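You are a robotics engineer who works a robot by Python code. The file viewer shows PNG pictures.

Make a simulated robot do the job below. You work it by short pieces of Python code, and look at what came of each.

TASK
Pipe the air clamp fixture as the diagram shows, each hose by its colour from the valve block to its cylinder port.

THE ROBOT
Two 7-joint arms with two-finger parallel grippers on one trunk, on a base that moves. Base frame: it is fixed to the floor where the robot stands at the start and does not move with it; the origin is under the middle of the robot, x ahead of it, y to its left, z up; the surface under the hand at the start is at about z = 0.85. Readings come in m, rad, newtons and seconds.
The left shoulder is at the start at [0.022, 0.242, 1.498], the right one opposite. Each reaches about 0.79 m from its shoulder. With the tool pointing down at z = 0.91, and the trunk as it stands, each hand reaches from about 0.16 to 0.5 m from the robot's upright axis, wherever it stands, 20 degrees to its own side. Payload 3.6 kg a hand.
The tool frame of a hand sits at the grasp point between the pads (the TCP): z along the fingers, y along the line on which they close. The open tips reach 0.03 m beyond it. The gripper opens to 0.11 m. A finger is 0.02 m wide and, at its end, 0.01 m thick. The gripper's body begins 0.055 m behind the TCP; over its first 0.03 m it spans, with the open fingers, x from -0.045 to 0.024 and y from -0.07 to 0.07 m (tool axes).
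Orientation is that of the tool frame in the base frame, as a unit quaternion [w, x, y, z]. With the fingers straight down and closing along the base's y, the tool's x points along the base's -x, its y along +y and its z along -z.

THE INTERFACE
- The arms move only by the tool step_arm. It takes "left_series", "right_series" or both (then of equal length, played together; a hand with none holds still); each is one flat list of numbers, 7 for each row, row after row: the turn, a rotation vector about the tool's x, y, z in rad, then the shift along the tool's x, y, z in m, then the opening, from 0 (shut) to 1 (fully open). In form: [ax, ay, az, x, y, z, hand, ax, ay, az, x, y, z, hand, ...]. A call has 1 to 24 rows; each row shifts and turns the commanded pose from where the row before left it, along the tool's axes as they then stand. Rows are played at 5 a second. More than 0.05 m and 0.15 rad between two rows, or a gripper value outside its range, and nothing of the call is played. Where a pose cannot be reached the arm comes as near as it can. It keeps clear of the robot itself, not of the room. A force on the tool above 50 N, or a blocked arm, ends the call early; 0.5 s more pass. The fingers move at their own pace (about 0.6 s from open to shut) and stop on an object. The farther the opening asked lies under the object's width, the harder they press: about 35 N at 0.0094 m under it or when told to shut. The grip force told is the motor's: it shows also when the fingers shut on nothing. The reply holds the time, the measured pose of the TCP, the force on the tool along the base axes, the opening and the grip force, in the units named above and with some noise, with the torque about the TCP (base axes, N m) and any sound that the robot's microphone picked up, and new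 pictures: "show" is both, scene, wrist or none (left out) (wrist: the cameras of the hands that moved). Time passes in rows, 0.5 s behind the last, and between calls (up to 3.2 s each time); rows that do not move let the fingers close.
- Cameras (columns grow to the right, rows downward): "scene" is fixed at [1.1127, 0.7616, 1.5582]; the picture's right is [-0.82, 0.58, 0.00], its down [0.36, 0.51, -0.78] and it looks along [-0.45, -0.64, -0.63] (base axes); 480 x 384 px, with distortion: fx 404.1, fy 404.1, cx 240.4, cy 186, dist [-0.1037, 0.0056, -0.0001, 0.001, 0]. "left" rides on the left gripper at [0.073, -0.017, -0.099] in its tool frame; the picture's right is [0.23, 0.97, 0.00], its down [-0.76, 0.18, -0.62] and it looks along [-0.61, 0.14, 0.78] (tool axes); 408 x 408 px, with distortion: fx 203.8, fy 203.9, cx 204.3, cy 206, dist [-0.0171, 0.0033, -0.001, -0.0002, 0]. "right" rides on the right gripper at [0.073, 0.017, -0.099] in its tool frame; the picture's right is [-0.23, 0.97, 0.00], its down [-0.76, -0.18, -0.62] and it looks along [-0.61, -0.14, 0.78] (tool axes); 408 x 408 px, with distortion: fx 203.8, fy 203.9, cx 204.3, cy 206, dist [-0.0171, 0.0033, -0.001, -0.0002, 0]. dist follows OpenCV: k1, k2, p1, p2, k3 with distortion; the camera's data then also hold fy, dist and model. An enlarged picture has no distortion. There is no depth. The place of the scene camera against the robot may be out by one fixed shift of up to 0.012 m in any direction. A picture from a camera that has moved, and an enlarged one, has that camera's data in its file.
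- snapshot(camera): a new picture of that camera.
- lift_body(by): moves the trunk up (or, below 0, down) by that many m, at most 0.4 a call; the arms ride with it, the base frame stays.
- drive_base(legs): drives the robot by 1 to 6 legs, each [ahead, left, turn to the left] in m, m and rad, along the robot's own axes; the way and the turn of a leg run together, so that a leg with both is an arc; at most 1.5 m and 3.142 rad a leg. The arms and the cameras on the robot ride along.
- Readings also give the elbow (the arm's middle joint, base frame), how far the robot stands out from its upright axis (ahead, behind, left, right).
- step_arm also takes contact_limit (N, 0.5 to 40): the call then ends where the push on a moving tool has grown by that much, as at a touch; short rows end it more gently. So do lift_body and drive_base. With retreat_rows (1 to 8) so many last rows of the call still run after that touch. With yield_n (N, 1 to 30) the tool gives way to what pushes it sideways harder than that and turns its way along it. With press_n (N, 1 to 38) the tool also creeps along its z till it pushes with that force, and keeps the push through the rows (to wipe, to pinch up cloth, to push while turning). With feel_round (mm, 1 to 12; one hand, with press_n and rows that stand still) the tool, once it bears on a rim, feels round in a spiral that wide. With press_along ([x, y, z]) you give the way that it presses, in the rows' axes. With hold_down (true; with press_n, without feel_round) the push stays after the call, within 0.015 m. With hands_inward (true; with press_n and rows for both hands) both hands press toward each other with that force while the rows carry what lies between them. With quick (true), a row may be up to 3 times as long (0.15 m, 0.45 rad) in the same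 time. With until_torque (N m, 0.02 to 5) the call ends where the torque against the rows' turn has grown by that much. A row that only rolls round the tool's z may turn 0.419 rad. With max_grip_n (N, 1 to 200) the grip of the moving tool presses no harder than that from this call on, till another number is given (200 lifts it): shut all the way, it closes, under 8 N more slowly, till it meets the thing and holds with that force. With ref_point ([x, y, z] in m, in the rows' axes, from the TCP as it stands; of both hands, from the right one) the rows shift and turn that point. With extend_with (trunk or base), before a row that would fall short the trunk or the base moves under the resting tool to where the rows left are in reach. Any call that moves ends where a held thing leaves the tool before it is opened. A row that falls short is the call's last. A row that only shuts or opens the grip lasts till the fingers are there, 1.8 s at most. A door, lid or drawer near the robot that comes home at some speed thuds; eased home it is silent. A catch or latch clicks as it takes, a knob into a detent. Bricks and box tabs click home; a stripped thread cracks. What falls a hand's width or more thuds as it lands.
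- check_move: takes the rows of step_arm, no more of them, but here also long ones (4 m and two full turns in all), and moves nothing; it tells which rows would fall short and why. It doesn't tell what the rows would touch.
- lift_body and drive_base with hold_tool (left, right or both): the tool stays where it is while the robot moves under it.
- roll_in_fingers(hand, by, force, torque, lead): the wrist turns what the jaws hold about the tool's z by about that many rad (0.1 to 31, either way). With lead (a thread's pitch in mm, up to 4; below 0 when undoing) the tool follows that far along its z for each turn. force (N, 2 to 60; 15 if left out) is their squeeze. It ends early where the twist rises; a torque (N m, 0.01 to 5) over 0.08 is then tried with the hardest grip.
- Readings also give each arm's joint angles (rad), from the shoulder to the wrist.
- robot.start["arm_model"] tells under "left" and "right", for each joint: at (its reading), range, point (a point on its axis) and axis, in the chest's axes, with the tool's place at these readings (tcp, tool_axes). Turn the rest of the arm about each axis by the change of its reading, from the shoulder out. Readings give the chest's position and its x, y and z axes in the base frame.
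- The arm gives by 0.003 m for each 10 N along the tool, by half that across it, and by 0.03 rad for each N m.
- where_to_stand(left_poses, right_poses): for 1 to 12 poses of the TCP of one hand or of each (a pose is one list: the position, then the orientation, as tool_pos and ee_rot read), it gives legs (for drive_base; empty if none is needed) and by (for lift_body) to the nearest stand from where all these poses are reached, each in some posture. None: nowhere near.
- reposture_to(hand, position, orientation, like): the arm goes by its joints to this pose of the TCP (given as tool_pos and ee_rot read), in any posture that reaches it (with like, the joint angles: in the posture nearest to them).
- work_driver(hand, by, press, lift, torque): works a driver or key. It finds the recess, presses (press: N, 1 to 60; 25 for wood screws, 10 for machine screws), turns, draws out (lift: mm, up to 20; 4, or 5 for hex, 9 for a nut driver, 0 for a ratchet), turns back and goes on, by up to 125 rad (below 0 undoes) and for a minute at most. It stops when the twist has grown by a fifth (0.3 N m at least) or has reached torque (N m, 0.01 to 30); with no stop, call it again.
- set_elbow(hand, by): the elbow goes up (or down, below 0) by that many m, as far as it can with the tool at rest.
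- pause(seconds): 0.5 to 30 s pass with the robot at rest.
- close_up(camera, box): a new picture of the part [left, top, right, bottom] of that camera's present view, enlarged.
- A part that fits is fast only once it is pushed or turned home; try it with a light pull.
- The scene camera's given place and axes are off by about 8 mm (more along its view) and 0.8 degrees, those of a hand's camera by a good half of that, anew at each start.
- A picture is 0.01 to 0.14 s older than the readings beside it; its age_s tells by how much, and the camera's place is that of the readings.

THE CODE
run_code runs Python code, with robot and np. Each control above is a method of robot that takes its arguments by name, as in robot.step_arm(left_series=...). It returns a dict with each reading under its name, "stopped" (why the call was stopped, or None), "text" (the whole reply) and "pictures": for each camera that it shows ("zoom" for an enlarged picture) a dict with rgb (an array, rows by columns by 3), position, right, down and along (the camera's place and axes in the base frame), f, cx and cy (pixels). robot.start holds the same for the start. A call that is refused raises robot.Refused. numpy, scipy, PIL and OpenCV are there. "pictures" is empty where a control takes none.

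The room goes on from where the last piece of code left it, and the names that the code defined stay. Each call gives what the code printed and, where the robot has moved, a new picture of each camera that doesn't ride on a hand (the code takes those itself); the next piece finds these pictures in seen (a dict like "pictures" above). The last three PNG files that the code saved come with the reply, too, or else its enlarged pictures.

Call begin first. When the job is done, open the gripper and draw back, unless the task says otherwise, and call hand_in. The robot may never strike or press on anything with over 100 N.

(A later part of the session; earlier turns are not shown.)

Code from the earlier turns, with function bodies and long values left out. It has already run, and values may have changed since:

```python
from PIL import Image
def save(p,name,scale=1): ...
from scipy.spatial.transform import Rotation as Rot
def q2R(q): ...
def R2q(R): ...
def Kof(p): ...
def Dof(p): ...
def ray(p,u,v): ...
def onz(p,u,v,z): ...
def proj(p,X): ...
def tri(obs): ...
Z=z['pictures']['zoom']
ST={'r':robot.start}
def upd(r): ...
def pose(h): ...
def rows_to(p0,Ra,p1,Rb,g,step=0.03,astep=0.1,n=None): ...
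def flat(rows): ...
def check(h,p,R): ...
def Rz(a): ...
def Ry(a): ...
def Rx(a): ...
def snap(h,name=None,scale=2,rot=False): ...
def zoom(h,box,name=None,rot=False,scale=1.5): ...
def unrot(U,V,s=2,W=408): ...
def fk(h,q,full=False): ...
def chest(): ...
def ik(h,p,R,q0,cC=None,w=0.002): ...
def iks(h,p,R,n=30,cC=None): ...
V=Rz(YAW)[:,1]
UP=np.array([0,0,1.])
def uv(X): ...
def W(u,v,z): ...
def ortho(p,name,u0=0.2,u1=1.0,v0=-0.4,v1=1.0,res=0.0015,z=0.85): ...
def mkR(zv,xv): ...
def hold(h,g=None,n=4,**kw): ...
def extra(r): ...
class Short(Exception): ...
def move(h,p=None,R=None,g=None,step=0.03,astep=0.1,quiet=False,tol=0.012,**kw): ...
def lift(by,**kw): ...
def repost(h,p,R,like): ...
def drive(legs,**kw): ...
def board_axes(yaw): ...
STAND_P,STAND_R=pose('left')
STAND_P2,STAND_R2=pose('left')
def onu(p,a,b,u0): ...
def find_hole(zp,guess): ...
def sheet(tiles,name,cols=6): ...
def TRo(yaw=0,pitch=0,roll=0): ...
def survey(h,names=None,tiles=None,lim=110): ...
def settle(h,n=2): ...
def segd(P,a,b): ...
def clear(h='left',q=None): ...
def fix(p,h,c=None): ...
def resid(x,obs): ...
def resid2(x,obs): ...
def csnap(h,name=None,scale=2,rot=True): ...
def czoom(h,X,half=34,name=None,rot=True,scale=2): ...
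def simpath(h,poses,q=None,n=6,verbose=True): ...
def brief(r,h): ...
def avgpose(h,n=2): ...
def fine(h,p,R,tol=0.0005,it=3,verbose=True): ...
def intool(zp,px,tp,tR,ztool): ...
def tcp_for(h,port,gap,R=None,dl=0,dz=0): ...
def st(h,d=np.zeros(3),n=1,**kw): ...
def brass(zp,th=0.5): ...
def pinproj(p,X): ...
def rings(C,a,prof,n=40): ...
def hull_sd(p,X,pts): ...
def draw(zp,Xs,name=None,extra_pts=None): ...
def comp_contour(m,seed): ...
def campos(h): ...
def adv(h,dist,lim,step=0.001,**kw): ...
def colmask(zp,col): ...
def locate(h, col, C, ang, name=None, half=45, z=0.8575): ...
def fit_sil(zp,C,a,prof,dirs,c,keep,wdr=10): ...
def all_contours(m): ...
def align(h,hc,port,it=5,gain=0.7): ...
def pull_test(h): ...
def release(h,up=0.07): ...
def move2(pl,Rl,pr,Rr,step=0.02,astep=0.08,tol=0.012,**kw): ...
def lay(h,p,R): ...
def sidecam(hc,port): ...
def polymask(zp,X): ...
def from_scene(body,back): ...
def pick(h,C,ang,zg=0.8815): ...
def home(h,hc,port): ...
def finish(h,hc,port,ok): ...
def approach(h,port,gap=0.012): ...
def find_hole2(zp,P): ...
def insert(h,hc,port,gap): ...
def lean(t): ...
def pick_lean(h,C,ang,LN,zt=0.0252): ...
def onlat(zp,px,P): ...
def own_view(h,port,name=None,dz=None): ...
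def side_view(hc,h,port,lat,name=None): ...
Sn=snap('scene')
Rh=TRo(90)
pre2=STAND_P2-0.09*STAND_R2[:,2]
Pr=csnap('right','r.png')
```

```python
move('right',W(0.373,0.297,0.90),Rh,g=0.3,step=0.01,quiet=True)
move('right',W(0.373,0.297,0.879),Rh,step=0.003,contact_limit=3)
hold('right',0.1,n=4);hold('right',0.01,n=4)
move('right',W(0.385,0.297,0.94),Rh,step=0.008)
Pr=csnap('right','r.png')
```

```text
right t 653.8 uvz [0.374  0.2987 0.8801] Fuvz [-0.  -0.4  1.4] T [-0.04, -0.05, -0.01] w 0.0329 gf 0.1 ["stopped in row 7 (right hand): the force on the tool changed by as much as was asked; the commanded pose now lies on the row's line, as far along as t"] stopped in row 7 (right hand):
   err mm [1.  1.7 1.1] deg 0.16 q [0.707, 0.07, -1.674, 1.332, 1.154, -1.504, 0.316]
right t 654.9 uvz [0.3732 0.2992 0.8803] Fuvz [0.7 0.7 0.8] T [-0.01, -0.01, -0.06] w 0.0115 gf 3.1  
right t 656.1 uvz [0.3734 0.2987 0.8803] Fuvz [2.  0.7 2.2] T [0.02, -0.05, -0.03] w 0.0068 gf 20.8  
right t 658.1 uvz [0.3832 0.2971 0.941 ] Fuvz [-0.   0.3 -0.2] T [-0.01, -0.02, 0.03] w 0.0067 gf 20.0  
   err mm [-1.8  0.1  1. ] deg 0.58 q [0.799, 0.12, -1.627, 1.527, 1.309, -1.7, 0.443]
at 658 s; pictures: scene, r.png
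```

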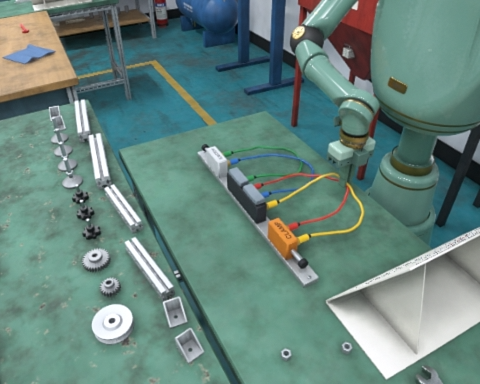

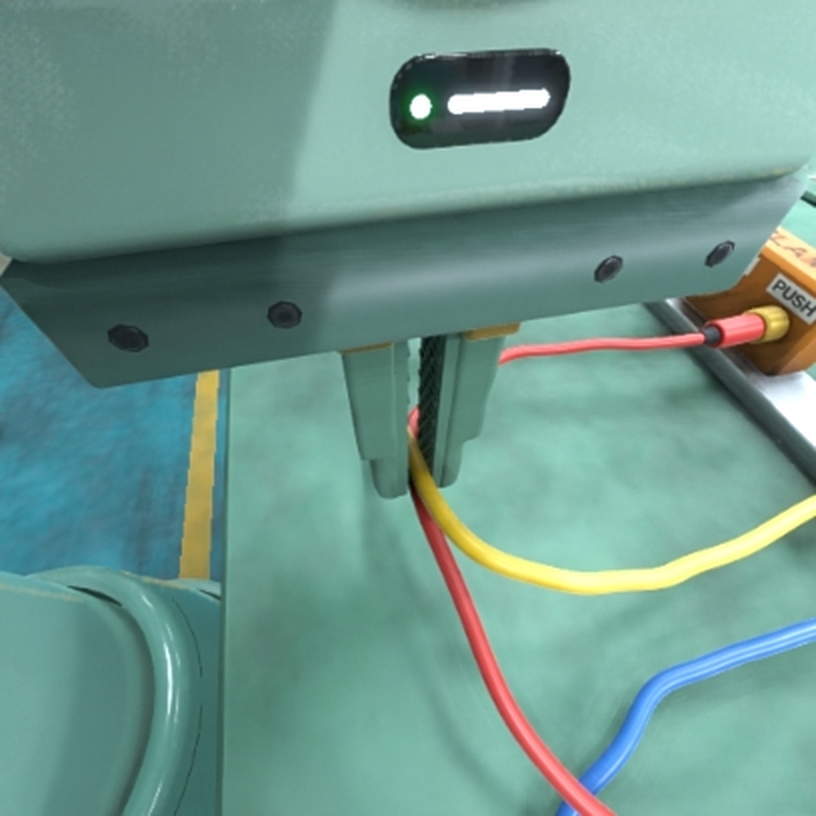

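```python
for p in [W(0.42,0.297,0.995),W(0.48,0.297,1.035),W(0.55,0.297,1.05),W(0.595,0.297,1.045)]:
    r=move('right',p,Rh,step=0.008,contact_limit=3)
    if r['stopped']: break
Zs=zoom('scene',[220,110,370,250],'z.png',scale=2)
Pr=csnap('right','r.png')
```

```text
right t 661.1 uvz [0.4212 0.2972 0.996 ] Fuvz [-1.2 -0.4 -0.1] T [-0.01, -0.03, -0.02] w 0.0063 gf 18.5  
   err mm [1.2 0.2 1. ] deg 0.33 q [0.915, 0.126, -1.567, 1.567, 1.466, -1.808, 0.464]
right t 665.0 uvz [0.4772 0.2977 1.0329] Fuvz [-1.6 -0.4  0.3] T [-0.01, -0.05, -0.01] w 0.0063 gf 19.0  
   err mm [-2.8  0.7 -2.1] deg 0.36 q [1.014, 0.106, -1.489, 1.457, 1.578, -1.836, 0.351]
right t 668.6 uvz [0.5521 0.2953 1.0486] Fuvz [-1.   0.6  0.4] T [0.0, -0.05, -0.01] w 0.0062 gf 18.2  
   err mm [ 2.1 -1.7 -1.4] deg 0.36 q [1.086, 0.016, -1.398, 1.141, 1.618, -1.806, 0.096]
right t 670.8 uvz [0.5951 0.2971 1.0459] Fuvz [-0.2  0.7 -0.2] T [-0.01, -0.05, 0.02] w 0.0061 gf 18.7  
   err mm [0.1 0.1 0.9] deg 0.26 q [1.119, -0.099, -1.351, 0.833, 1.583, -1.731, -0.126]
at 671 s; pictures: scene, z.png, r.png
```

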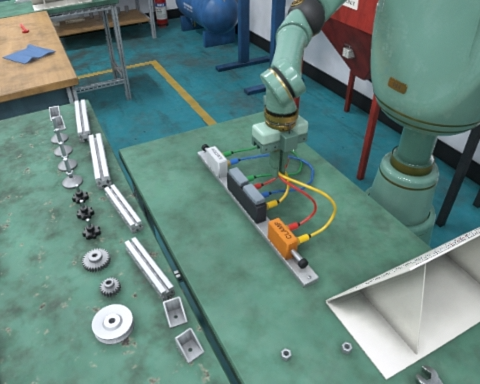

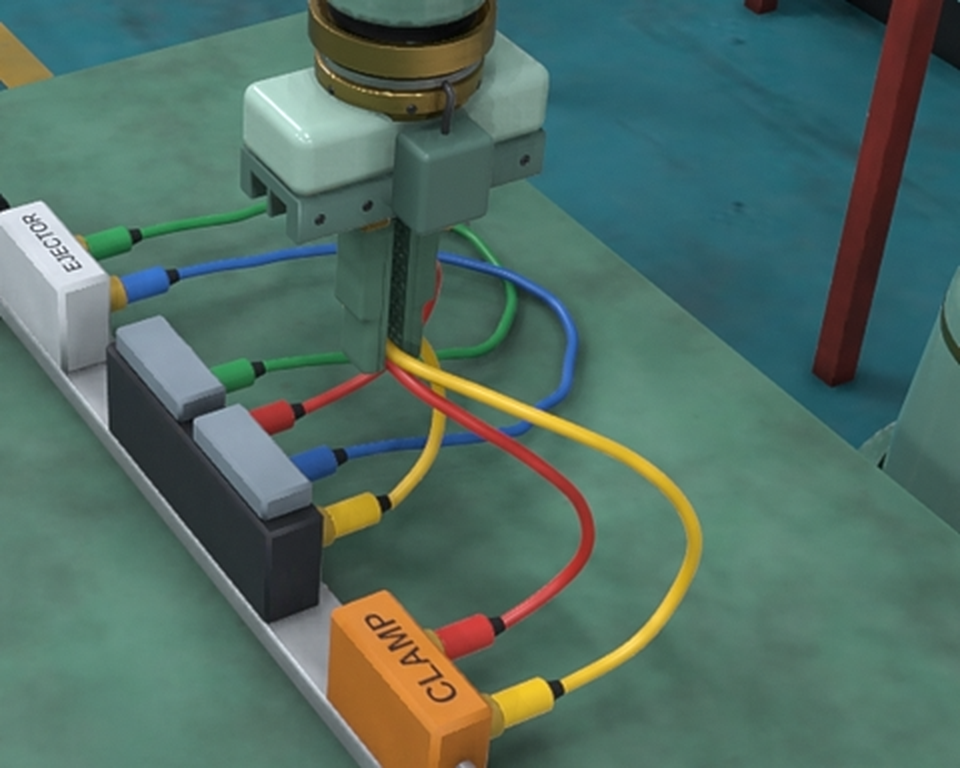

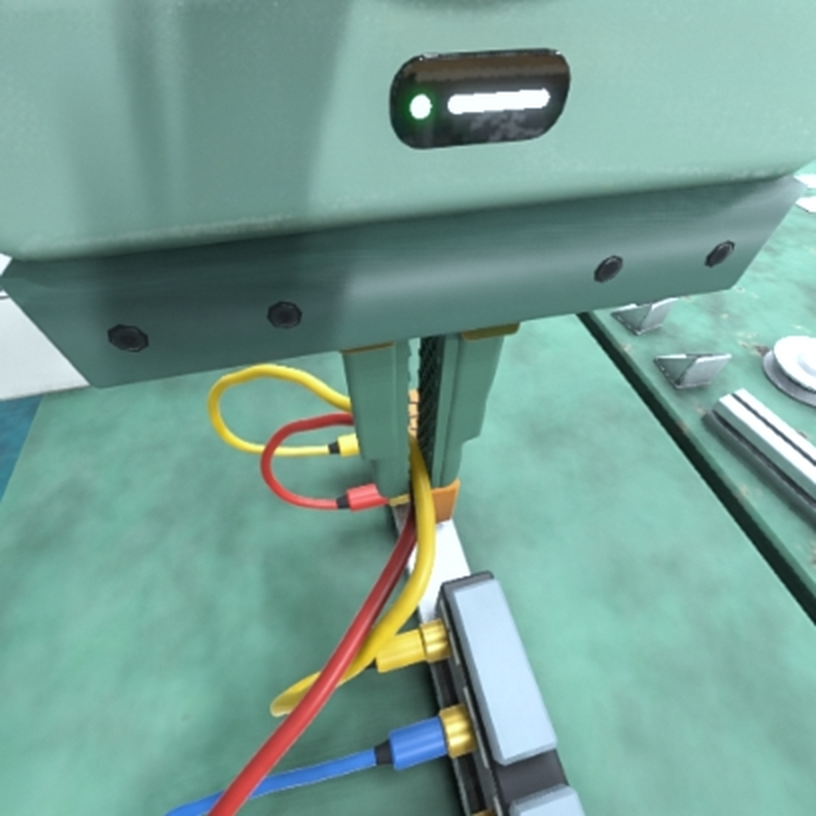

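```python
print(check('left',pre2+[0,0,0.04],STAND_R2))
move('left',pre2+[0,0,0.05],STAND_R2,g=0.35,step=0.02,quiet=True)
move('left',pre2,STAND_R2,step=0.015);settle('left')
Pl=csnap('left','l.png')
```

```text
every row is in reach
left t 675.2 uvz [0.4001 0.7329 1.1813] Fuvz [ 0.  -0.2 -0.3] T [0.03, -0.01, -0.04] w 0.0389 gf 0.1  
   err mm [2.9 2.2 1.7] deg 0.28 q [1.323, 1.679, -1.573, 1.766, 2.543, -1.532, 0.372]
at 676 s; pictures: scene, l.png
```

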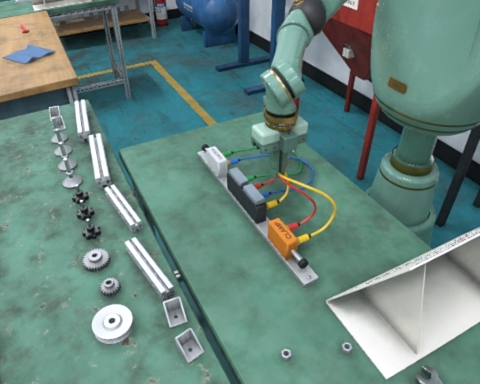

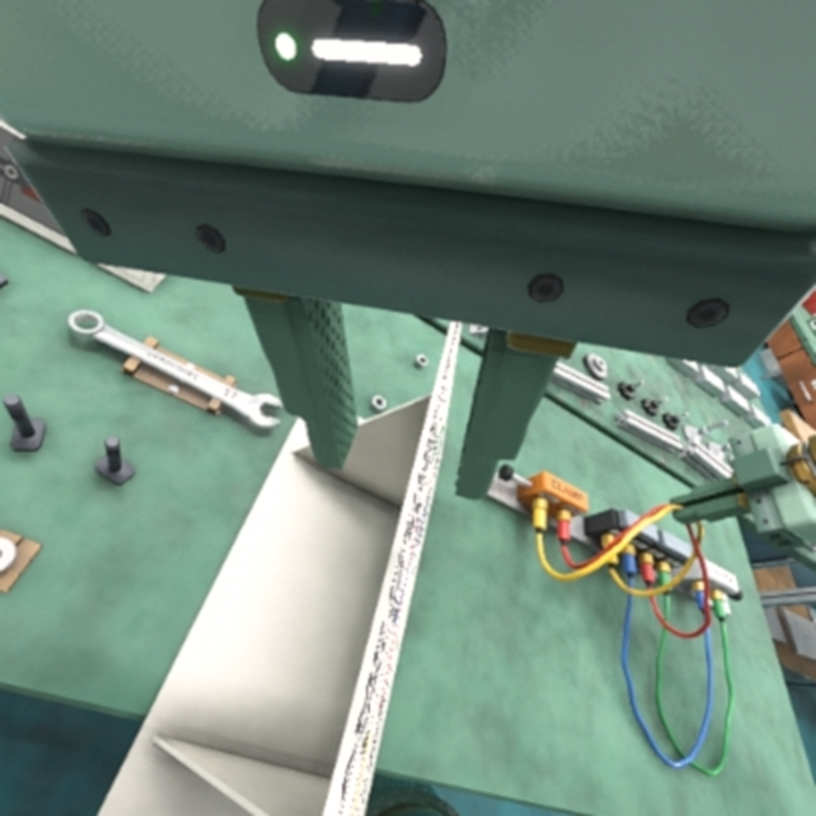

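```python
move('left',STAND_P2-0.04*STAND_R2[:,2],STAND_R2,step=0.015,quiet=True)
move('left',STAND_P2,STAND_R2,step=0.005,contact_limit=5)
hold('left',0.12);hold('left',0.0,n=5)
gP,gR=pose('left')
move('left',gP+[0,0,0.02],gR,step=0.004,contact_limit=10)
hold('left')
move('left',W(0.40,0.685,1.19),gR,step=0.015,quiet=True)
move('left',W(0.43,0.685,1.19),Rz(-45)@gR,step=0.02,astep=0.06)
move('left',W(0.445,0.675,1.19),Rz(-89.5)@gR,step=0.02,astep=0.06)
Pl=csnap('left','l.png')
```

```text
left t 678.8 uvz [0.3991 0.6874 1.104 ] Fuvz [-0.8  0.4 -0.1] T [0.03, 0.03, -0.02] w 0.0389 gf 0.1  
   err mm [1.1 1.8 2.3] deg 0.23 q [1.196, 1.581, -1.688, 1.82, 2.368, -1.178, 0.274]
left t 680.2 uvz [0.3995 0.6876 1.1036] Fuvz [-0.2  0.2 -0.2] T [0.03, 0.02, -0.02] w 0.0128 gf 0.1  
left t 681.8 uvz [0.3991 0.6883 1.1032] Fuvz [-0.1 -0.4  0.7] T [-0.06, -0.11, 0.01] w 0.0028 gf 35.1  
left t 683.3 uvz [0.4004 0.6862 1.1227] Fuvz [ 0.1  0.4 -2.4] T [0.11, -0.02, 0.02] w 0.0028 gf 35.2  
   err mm [ 1.3 -2.1 -0.5] deg 0.11 q [1.215, 1.609, -1.651, 1.854, 2.377, -1.232, 0.328]
left t 684.2 uvz [0.4005 0.6862 1.1225] Fuvz [ 0.8  0.4 -2.7] T [0.16, -0.01, 0.0] w 0.0028 gf 35.0  
left t 689.5 uvz [0.43   0.6854 1.1887] Fuvz [-0.4  0.8 -3.6] T [0.12, -0.11, 0.0] w 0.0028 gf 34.9  
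   err mm [-0.   0.4 -1.3] deg 0.38 q [1.379, 1.358, -1.545, 1.651, 2.648, -2.018, 0.155]
left t 692.7 uvz [0.4447 0.6733 1.1907] Fuvz [-0.8 -0.2 -2.9] T [-0.01, -0.17, 0.02] w 0.0028 gf 35.2  
   err mm [-0.3 -1.7  0.7] deg 0.17 q [1.41, 1.154, -1.552, 1.632, 2.676, -2.416, -0.138]
at 693 s; pictures: scene, l.png
```

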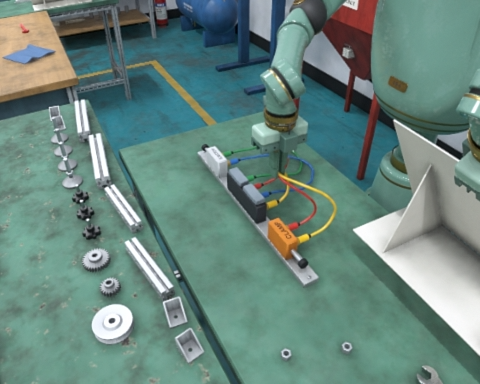

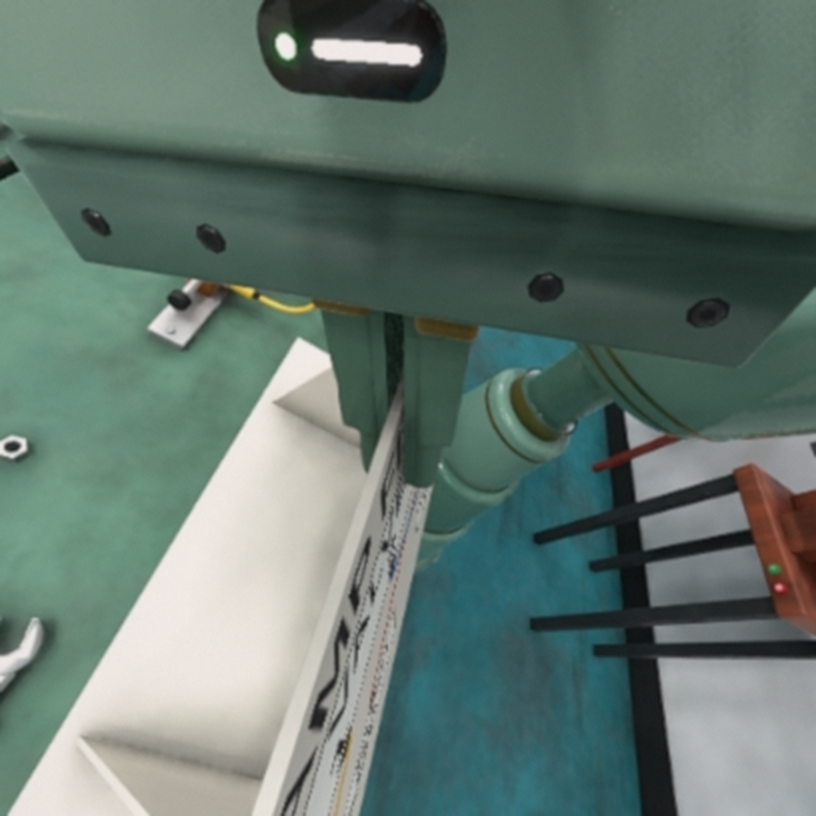

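```python
RS=Rz(-89.5)@gR
print('yaw vs original grip',np.degrees(Rot.from_matrix(RS@STAND_R.T).as_rotvec()))
move('left',W(0.44,0.63,1.19),RS,step=0.015,quiet=True)
move('left',W(0.44,0.60,1.125),RS,step=0.008,quiet=True,contact_limit=4)
move('left',W(0.447,0.54,1.115),RS,step=0.008,contact_limit=4)
move('left',W(0.447,0.54,1.1025),RS,step=0.003,contact_limit=4)
hold('left')
Zs=zoom('scene',[240,120,440,280],'z.png',scale=2)
Pr=csnap('right','r.png')
```

```text
yaw vs original grip [-0.2722  0.0615  0.2335]
left t 700.5 uvz [0.447  0.5426 1.1154] Fuvz [-0.1  0.5 -2.7] T [0.0, -0.17, 0.05] w 0.0028 gf 35.3  
   err mm [0.  2.6 0.4] deg 0.17 q [1.264, 0.881, -1.576, 1.689, 2.436, -2.087, -0.042]
left t 702.4 uvz [0.4484 0.5367 1.1037] Fuvz [-0.5 -0.8 -1.7] T [-0.16, -0.15, 0.02] w 0.0028 gf 34.8 ["stopped in row 5 (left hand): the force on the tool changed by as much as was asked; the commanded pose now lies on the row's line, as far along as th"] stopped in row 5 (left hand): 
   err mm [ 1.4 -3.3  1.2] deg 0.19 q [1.236, 0.862, -1.571, 1.663, 2.407, -2.066, -0.063]
left t 703.3 uvz [0.447  0.5388 1.1032] Fuvz [ 1.   0.2 -2.5] T [-0.14, -0.21, 0.05] w 0.0028 gf 34.8
at 703 s; pictures: scene, z.png, r.png
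```

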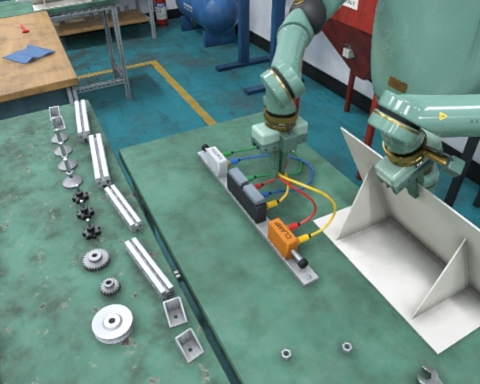

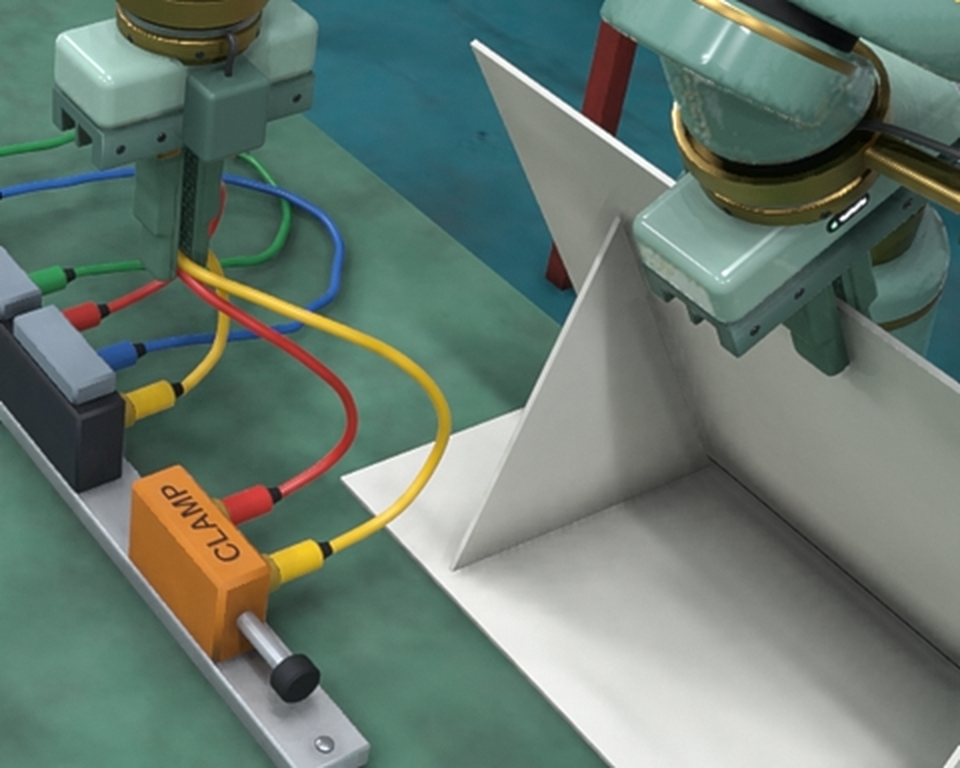

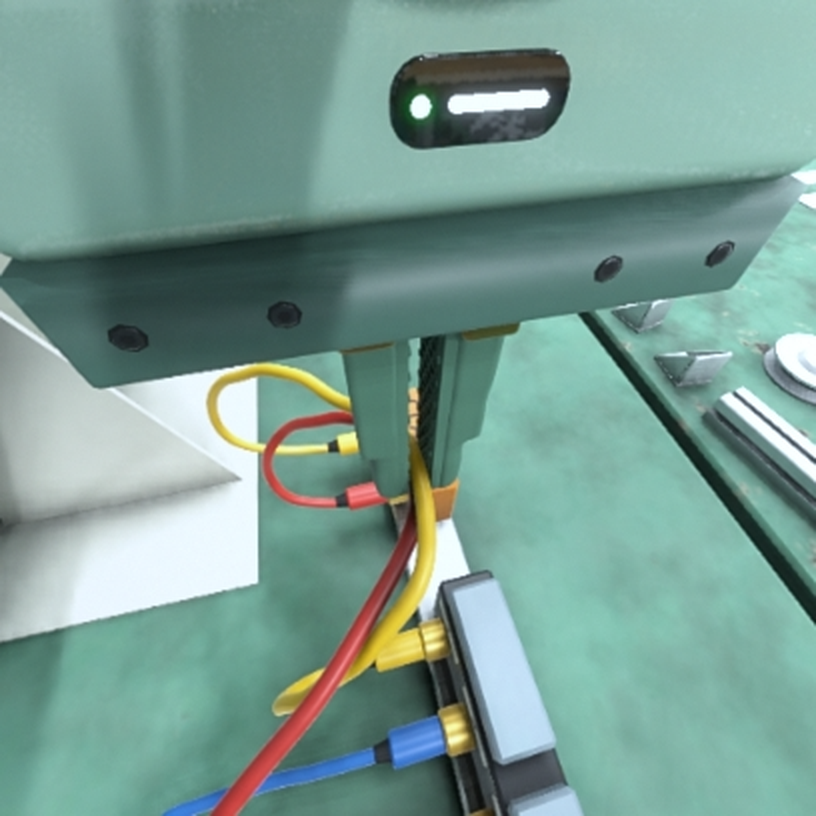

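```python
st('left',-0.0015*UP,2);hold('left')
hold('left',0.25,n=5)
p,R=pose('left');sv=RS[:,0];sv=np.r_[sv[:2],0];sv/=np.linalg.norm(sv);print(uv(sv))
move('left',p-0.02*RS[:,2],RS,step=0.01,quiet=True)
move('left',p-0.02*RS[:,2]+0.175*sv,RS,step=0.01,contact_limit=4)
move('left',p+0.175*sv,RS,step=0.005,contact_limit=4)
hold('left',0.12)
Pl=csnap('left','l.png')
```

```text
left t 704.8 uvz [0.4465 0.5383 1.1038] Fuvz [-1.7  1.4  4.5] T [-0.11, -0.12, 0.02] w 0.0028 gf 35.0  
left t 706.6 uvz [0.448  0.538  1.1041] Fuvz [-0.   0.3 -0.4] T [0.01, 0.0, 0.01] w 0.0276 gf 0.1  
[-0.0073  1.      0.    ]
left t 714.9 uvz [0.4601 0.7127 1.1225] Fuvz [-0.7  1.  -0.5] T [0.0, 0.01, -0.02] w 0.0276 gf 0.1  
   err mm [ 3.4 -0.6  1.1] deg 0.25 q [1.246, 1.101, -1.515, 1.412, 2.436, -2.244, -0.45]
left t 716.3 uvz [0.4458 0.7125 1.1029] Fuvz [0.1 0.  1. ] T [-0.01, 0.02, -0.01] w 0.0276 gf 0.0  
   err mm [-0.9 -0.5 -1.2] deg 0.21 q [1.187, 1.121, -1.503, 1.442, 2.374, -2.173, -0.489]
left t 717.2 uvz [0.4461 0.7127 1.1024] Fuvz [0.7 0.5 0.2] T [0.0, 0.03, -0.01] w 0.0127 gf 0.1
at 717 s; pictures: scene, l.png
```

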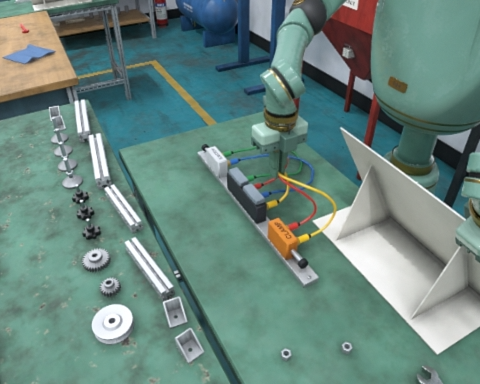

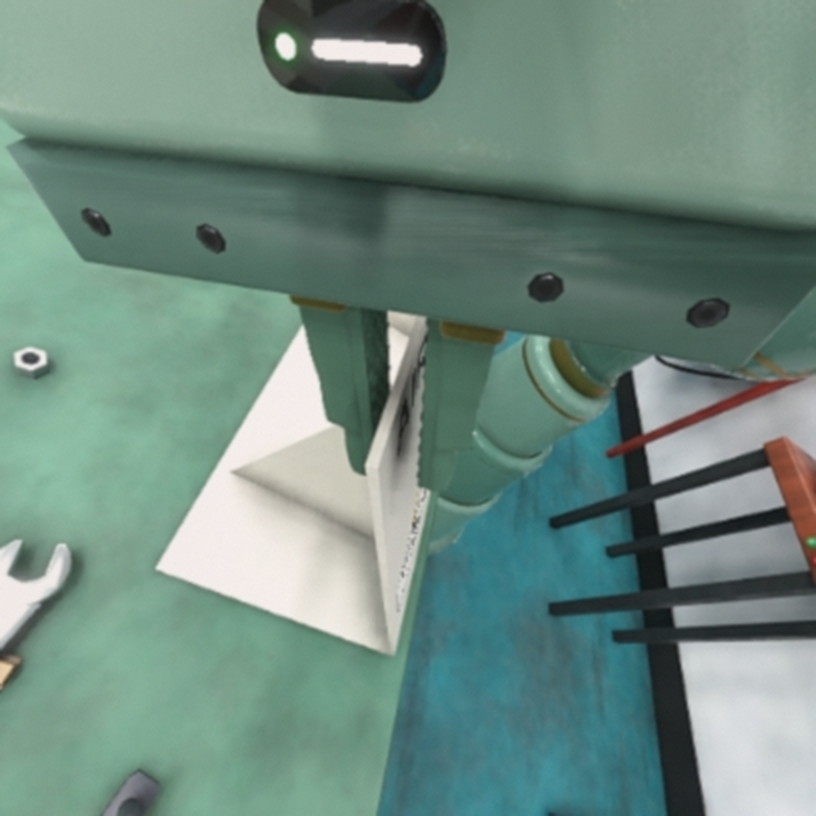

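```python
hold('left',0.0,n=5)
pg,Rg_=pose('left')
move('left',pg-0.10*V,Rg_,step=0.005,contact_limit=8)
hold('left')
Zs=zoom('scene',[220,110,400,254],'z.png',scale=2)
Pr=csnap('right','r.png')
```

```text
left t 718.6 uvz [0.446  0.7121 1.1025] Fuvz [ 0.8  0.4 -0.7] T [0.04, -0.07, 0.06] w 0.0031 gf 35.1  
left t 723.1 uvz [0.4445 0.6134 1.1046] Fuvz [-0.7 -0.1 -0.1] T [0.2, -0.06, -0.01] w 0.0031 gf 35.2  
   err mm [-1.6  1.3  2.1] deg 0.16 q [1.213, 1.007, -1.545, 1.625, 2.393, -2.117, -0.223]
left t 724.0 uvz [0.4446 0.6134 1.1045] Fuvz [-0.5  0.   1. ] T [0.12, -0.02, -0.03] w 0.0031 gf 35.1
at 724 s; pictures: scene, z.png, r.png
```

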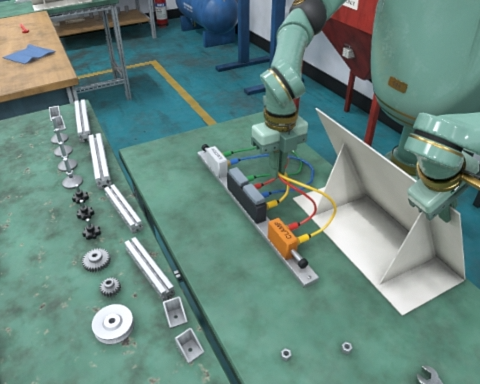

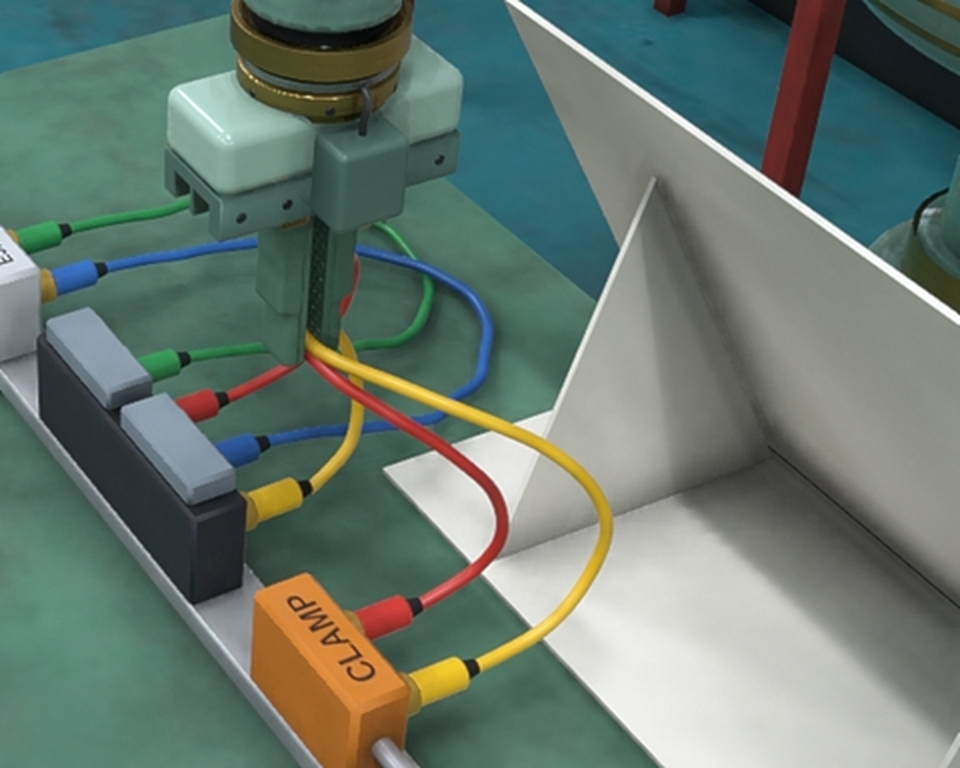

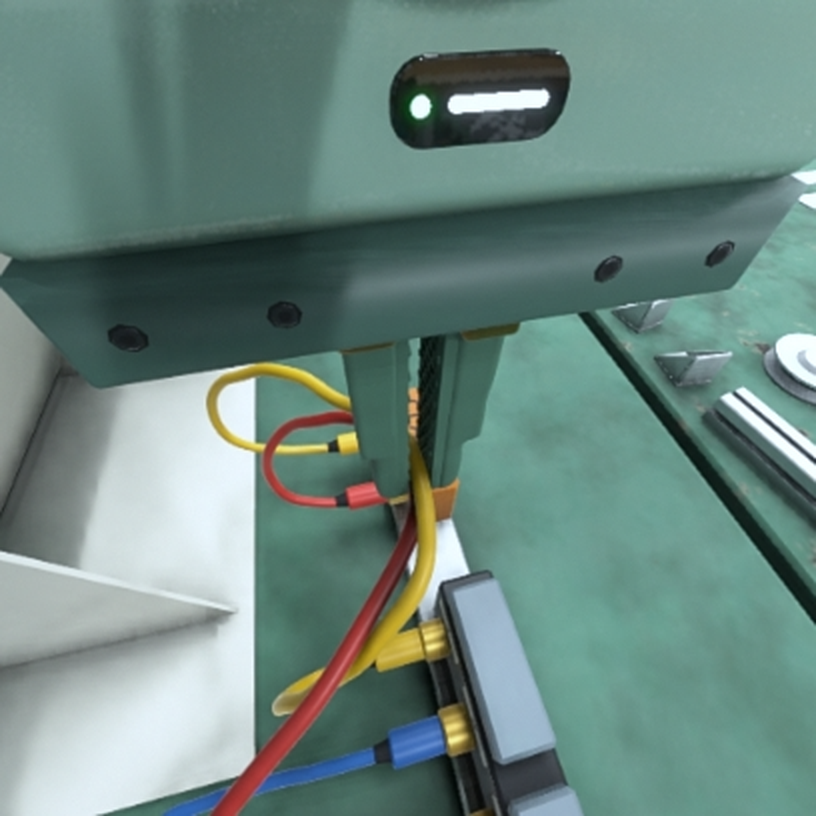

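```python
move('left',W(0.446,0.56,pg[2]),Rg_,step=0.004,contact_limit=8)
Zs=zoom('scene',[220,110,370,230],'a.png',scale=1.7)
move('left',W(0.446,0.50,pg[2]),Rg_,step=0.004,contact_limit=8)
hold('left')
Zs=zoom('scene',[220,110,370,230],'b.png',scale=1.7)
Pr=csnap('right','r.png')
```

```text
left t 727.2 uvz [0.4469 0.5582 1.1029] Fuvz [0.1 0.4 1.7] T [0.15, -0.03, -0.08] w 0.0031 gf 34.5  
   err mm [ 0.9 -1.8  0.4] deg 0.28 q [1.227, 0.904, -1.564, 1.658, 2.398, -2.082, -0.108]
left t 730.9 uvz [0.4468 0.5026 1.1018] Fuvz [0.2 1.6 1.9] T [0.08, 0.08, 0.02] w 0.0031 gf 34.5  
   err mm [ 0.8  2.6 -0.7] deg 0.5 q [1.241, 0.784, -1.583, 1.674, 2.396, -2.035, 0.009]
left t 731.7 uvz [0.4468 0.5026 1.1018] Fuvz [-0.3  2.1  1.1] T [0.02, 0.0, -0.02] w 0.0031 gf 34.3
at 732 s; pictures: scene, a.png, b.png, r.png
```

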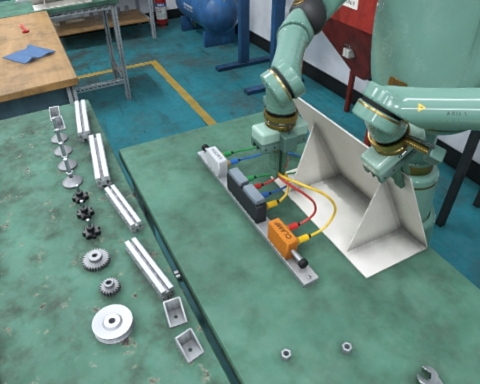

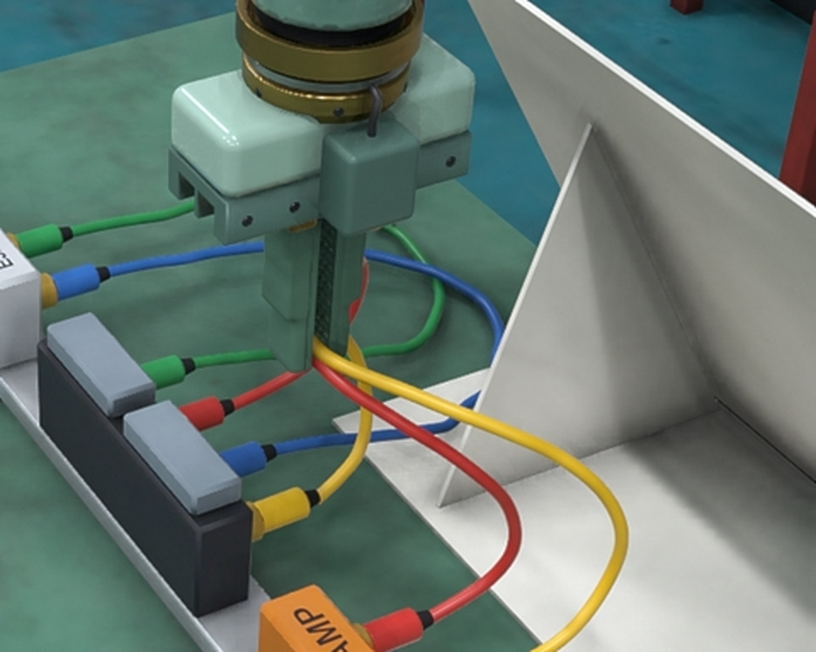

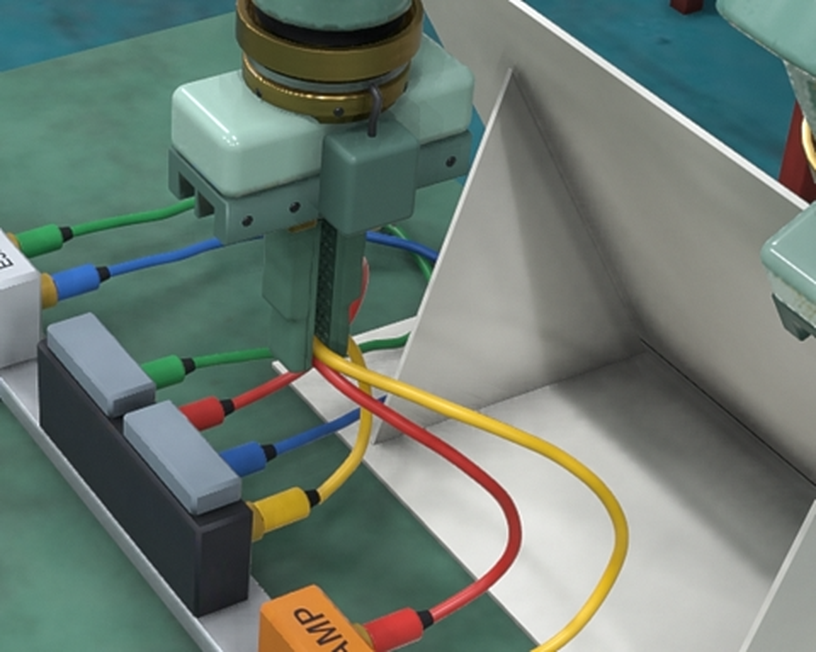

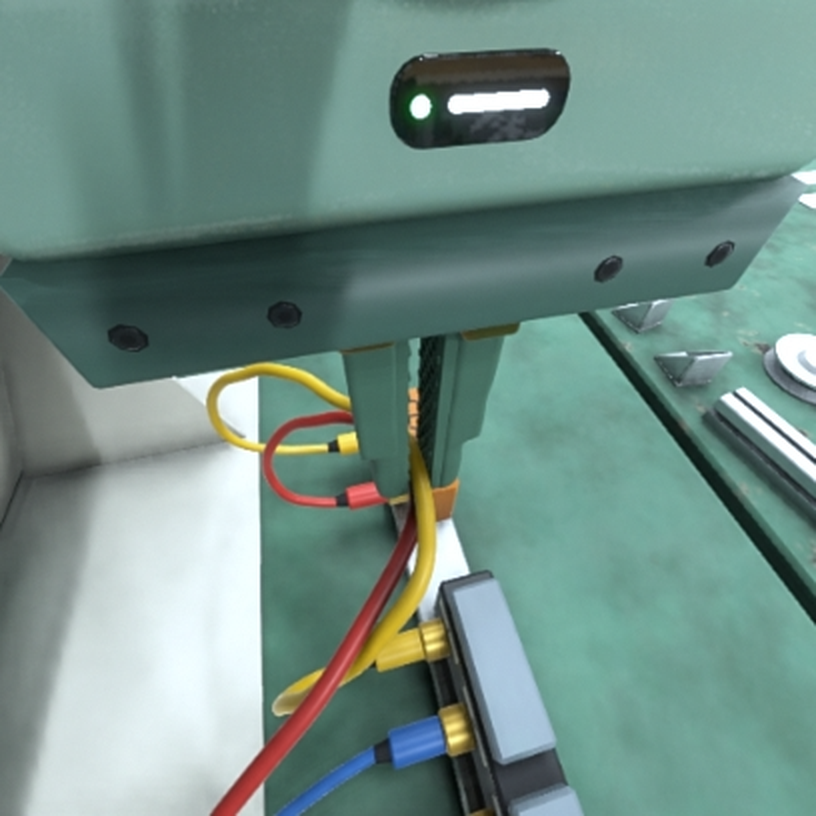

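```python
move('left',W(0.480,0.497,pg[2]),Rg_,step=0.003,contact_limit=8)
hold('left')
Zn=zoom('scene',[120,90,440,346],'z.png',scale=2)
Image.fromarray(Z['rgb']).resize((960,768),Image.LANCZOS).save('a.png')
```

```text
left t 734.5 uvz [0.4806 0.4944 1.1027] Fuvz [-3.5  1.1  4.6] T [0.24, 0.13, -0.36] w 0.0032 gf 34.5  
   err mm [ 0.6 -2.6  0.2] deg 0.78 q [1.264, 0.691, -1.581, 1.508, 2.431, -2.087, -0.049]
left t 735.4 uvz [0.4806 0.4944 1.1026] Fuvz [-1.9  1.   3.8] T [0.17, 0.13, -0.4] w 0.0031 gf 34.9
at 735 s; pictures: scene, z.png, a.png
```

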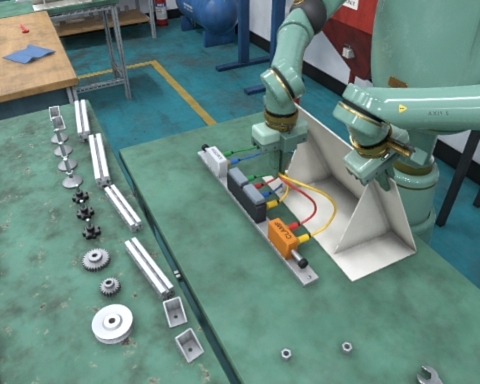

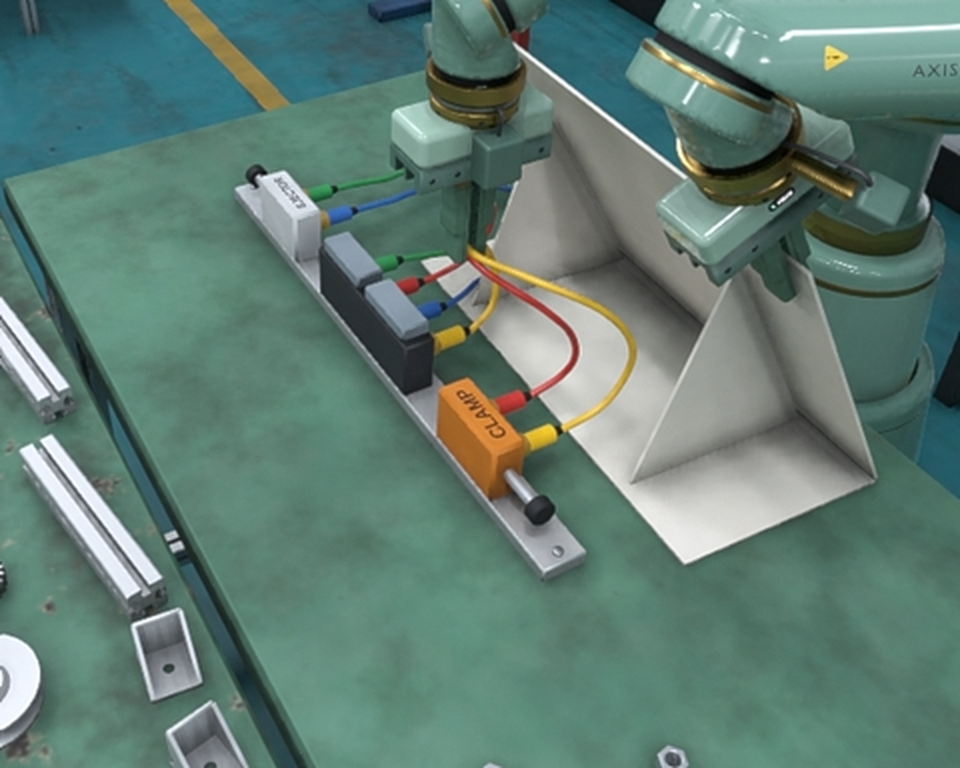

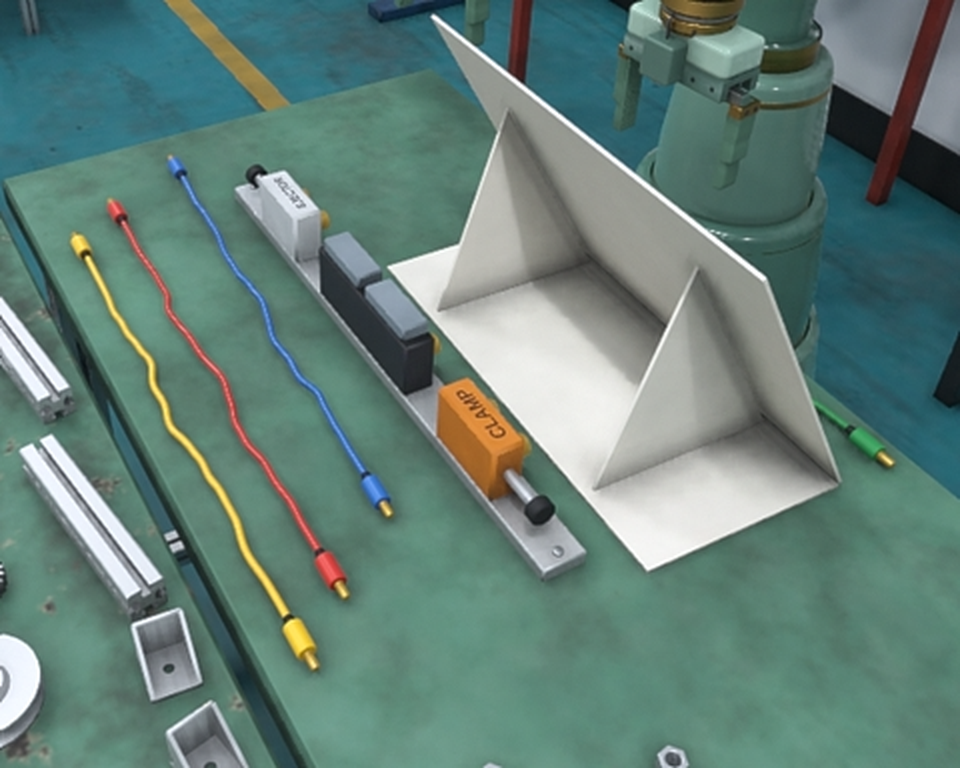

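```python
def offs(now):
    old=[(647,571),(840,482),(388,267)]
    for a,b in zip(old,now):
        A_=uv(onz(Z,a[0]/2,a[1]/2,0.853));B_=uv(onz(Z,b[0]/2,b[1]/2,0.853));print(np.round((B_-A_)[:2]*1000,1),round(np.linalg.norm(B_-A_)*1000,1))
offs([(685,564),(876,478),(421,261)])
hold('left',0.25,n=5)
p,R=pose('left');move('left',p-0.08*R[:,2],R,step=0.01)
move('left',W(0.56,0.62,1.22),TRo(-90,0),step=0.02,g=1.0)
Zn=zoom('scene',[120,90,440,346],'z.png',scale=2)
```

```text
[-29.2   7.8] 30.2
[-28.8  10. ] 30.5
[-33.8   6.4] 34.4
left t 737.2 uvz [0.4813 0.4967 1.1017] Fuvz [-0.3  0.1 -0.1] T [0.02, 0.02, 0.0] w 0.0275 gf 0.1  
left t 739.4 uvz [0.5203 0.4946 1.1698] Fuvz [-0.  -0.4 -0.2] T [0.03, 0.03, -0.01] w 0.0275 gf 0.0  
   err mm [-1.  -2.7 -1.2] deg 0.32 q [1.443, 0.637, -1.623, 1.388, 2.653, -2.243, -0.002]
left t 741.5 uvz [0.559  0.6242 1.2218] Fuvz [ 0.  -0.9 -0.4] T [-0.02, -0.02, 0.0] w 0.1098 gf 0.0  
   err mm [-1.   4.2  1.8] deg 0.51 q [1.401, 1.033, -1.349, 1.658, 2.145, -2.005, -0.288]
at 741 s; pictures: scene, z.png
```

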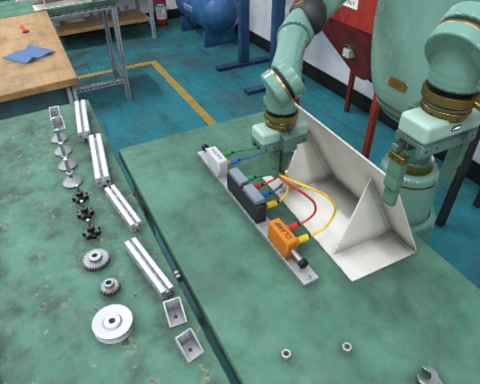

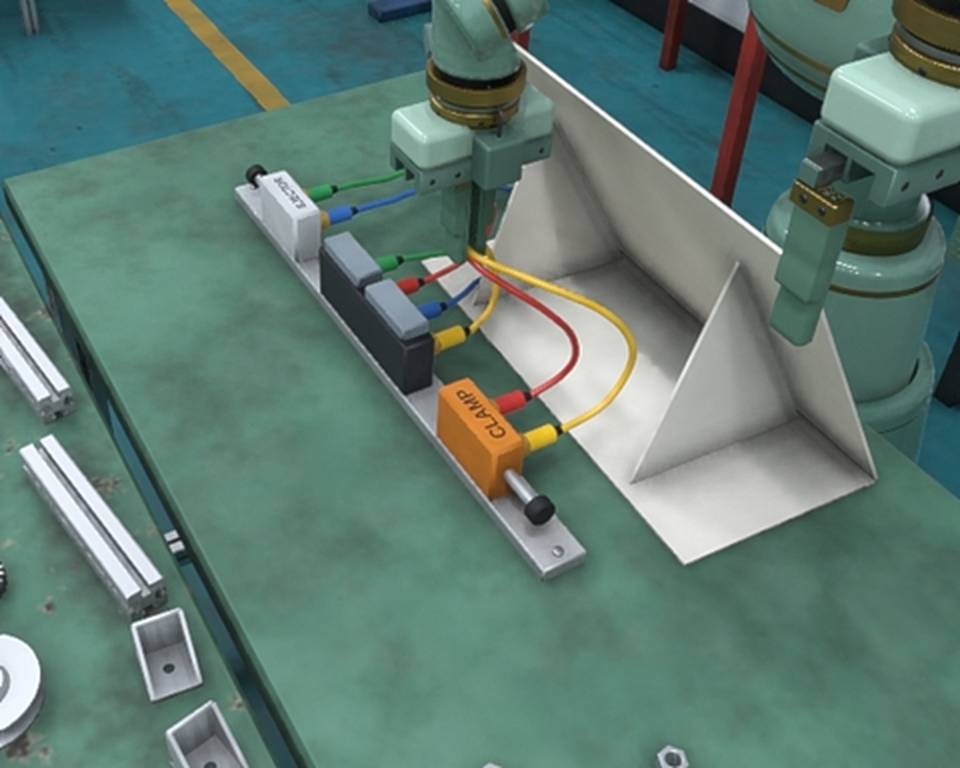

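```python
move('right',W(0.582,0.305,1.025),Rh,step=0.005,contact_limit=3)
hold('right',0.3,n=6)
move('right',W(0.62,0.30,1.10),Rh,step=0.01,contact_limit=4)
r=upd(robot.pause(seconds=2))
Pr=csnap('right','r.png')
Zs=zoom('scene',[220,110,400,254],'z.png',scale=2)
```

```text
right t 743.0 uvz [0.5819 0.3051 1.0253] Fuvz [-0.4 -0.5  0.3] T [0.02, -0.03, 0.0] w 0.0062 gf 18.2  
   err mm [-0.1  0.1  0.3] deg 0.27 q [1.08, -0.131, -1.382, 0.799, 1.541, -1.677, -0.134]
right t 744.6 uvz [0.5816 0.3056 1.0248] Fuvz [-0.7 -0.4  0.7] T [0.04, 0.0, 0.07] w 0.0335 gf 0.0  
right t 748.5 uvz [0.6212 0.2995 1.0995] Fuvz [-0.   0.3  0.2] T [0.02, -0.01, 0.0] w 0.0335 gf 0.1  
   err mm [ 1.2 -0.5 -0.5] deg 0.27 q [1.218, -0.159, -1.29, 0.719, 1.656, -1.829, -0.154]
at 751 s; pictures: scene, r.png, z.png
```

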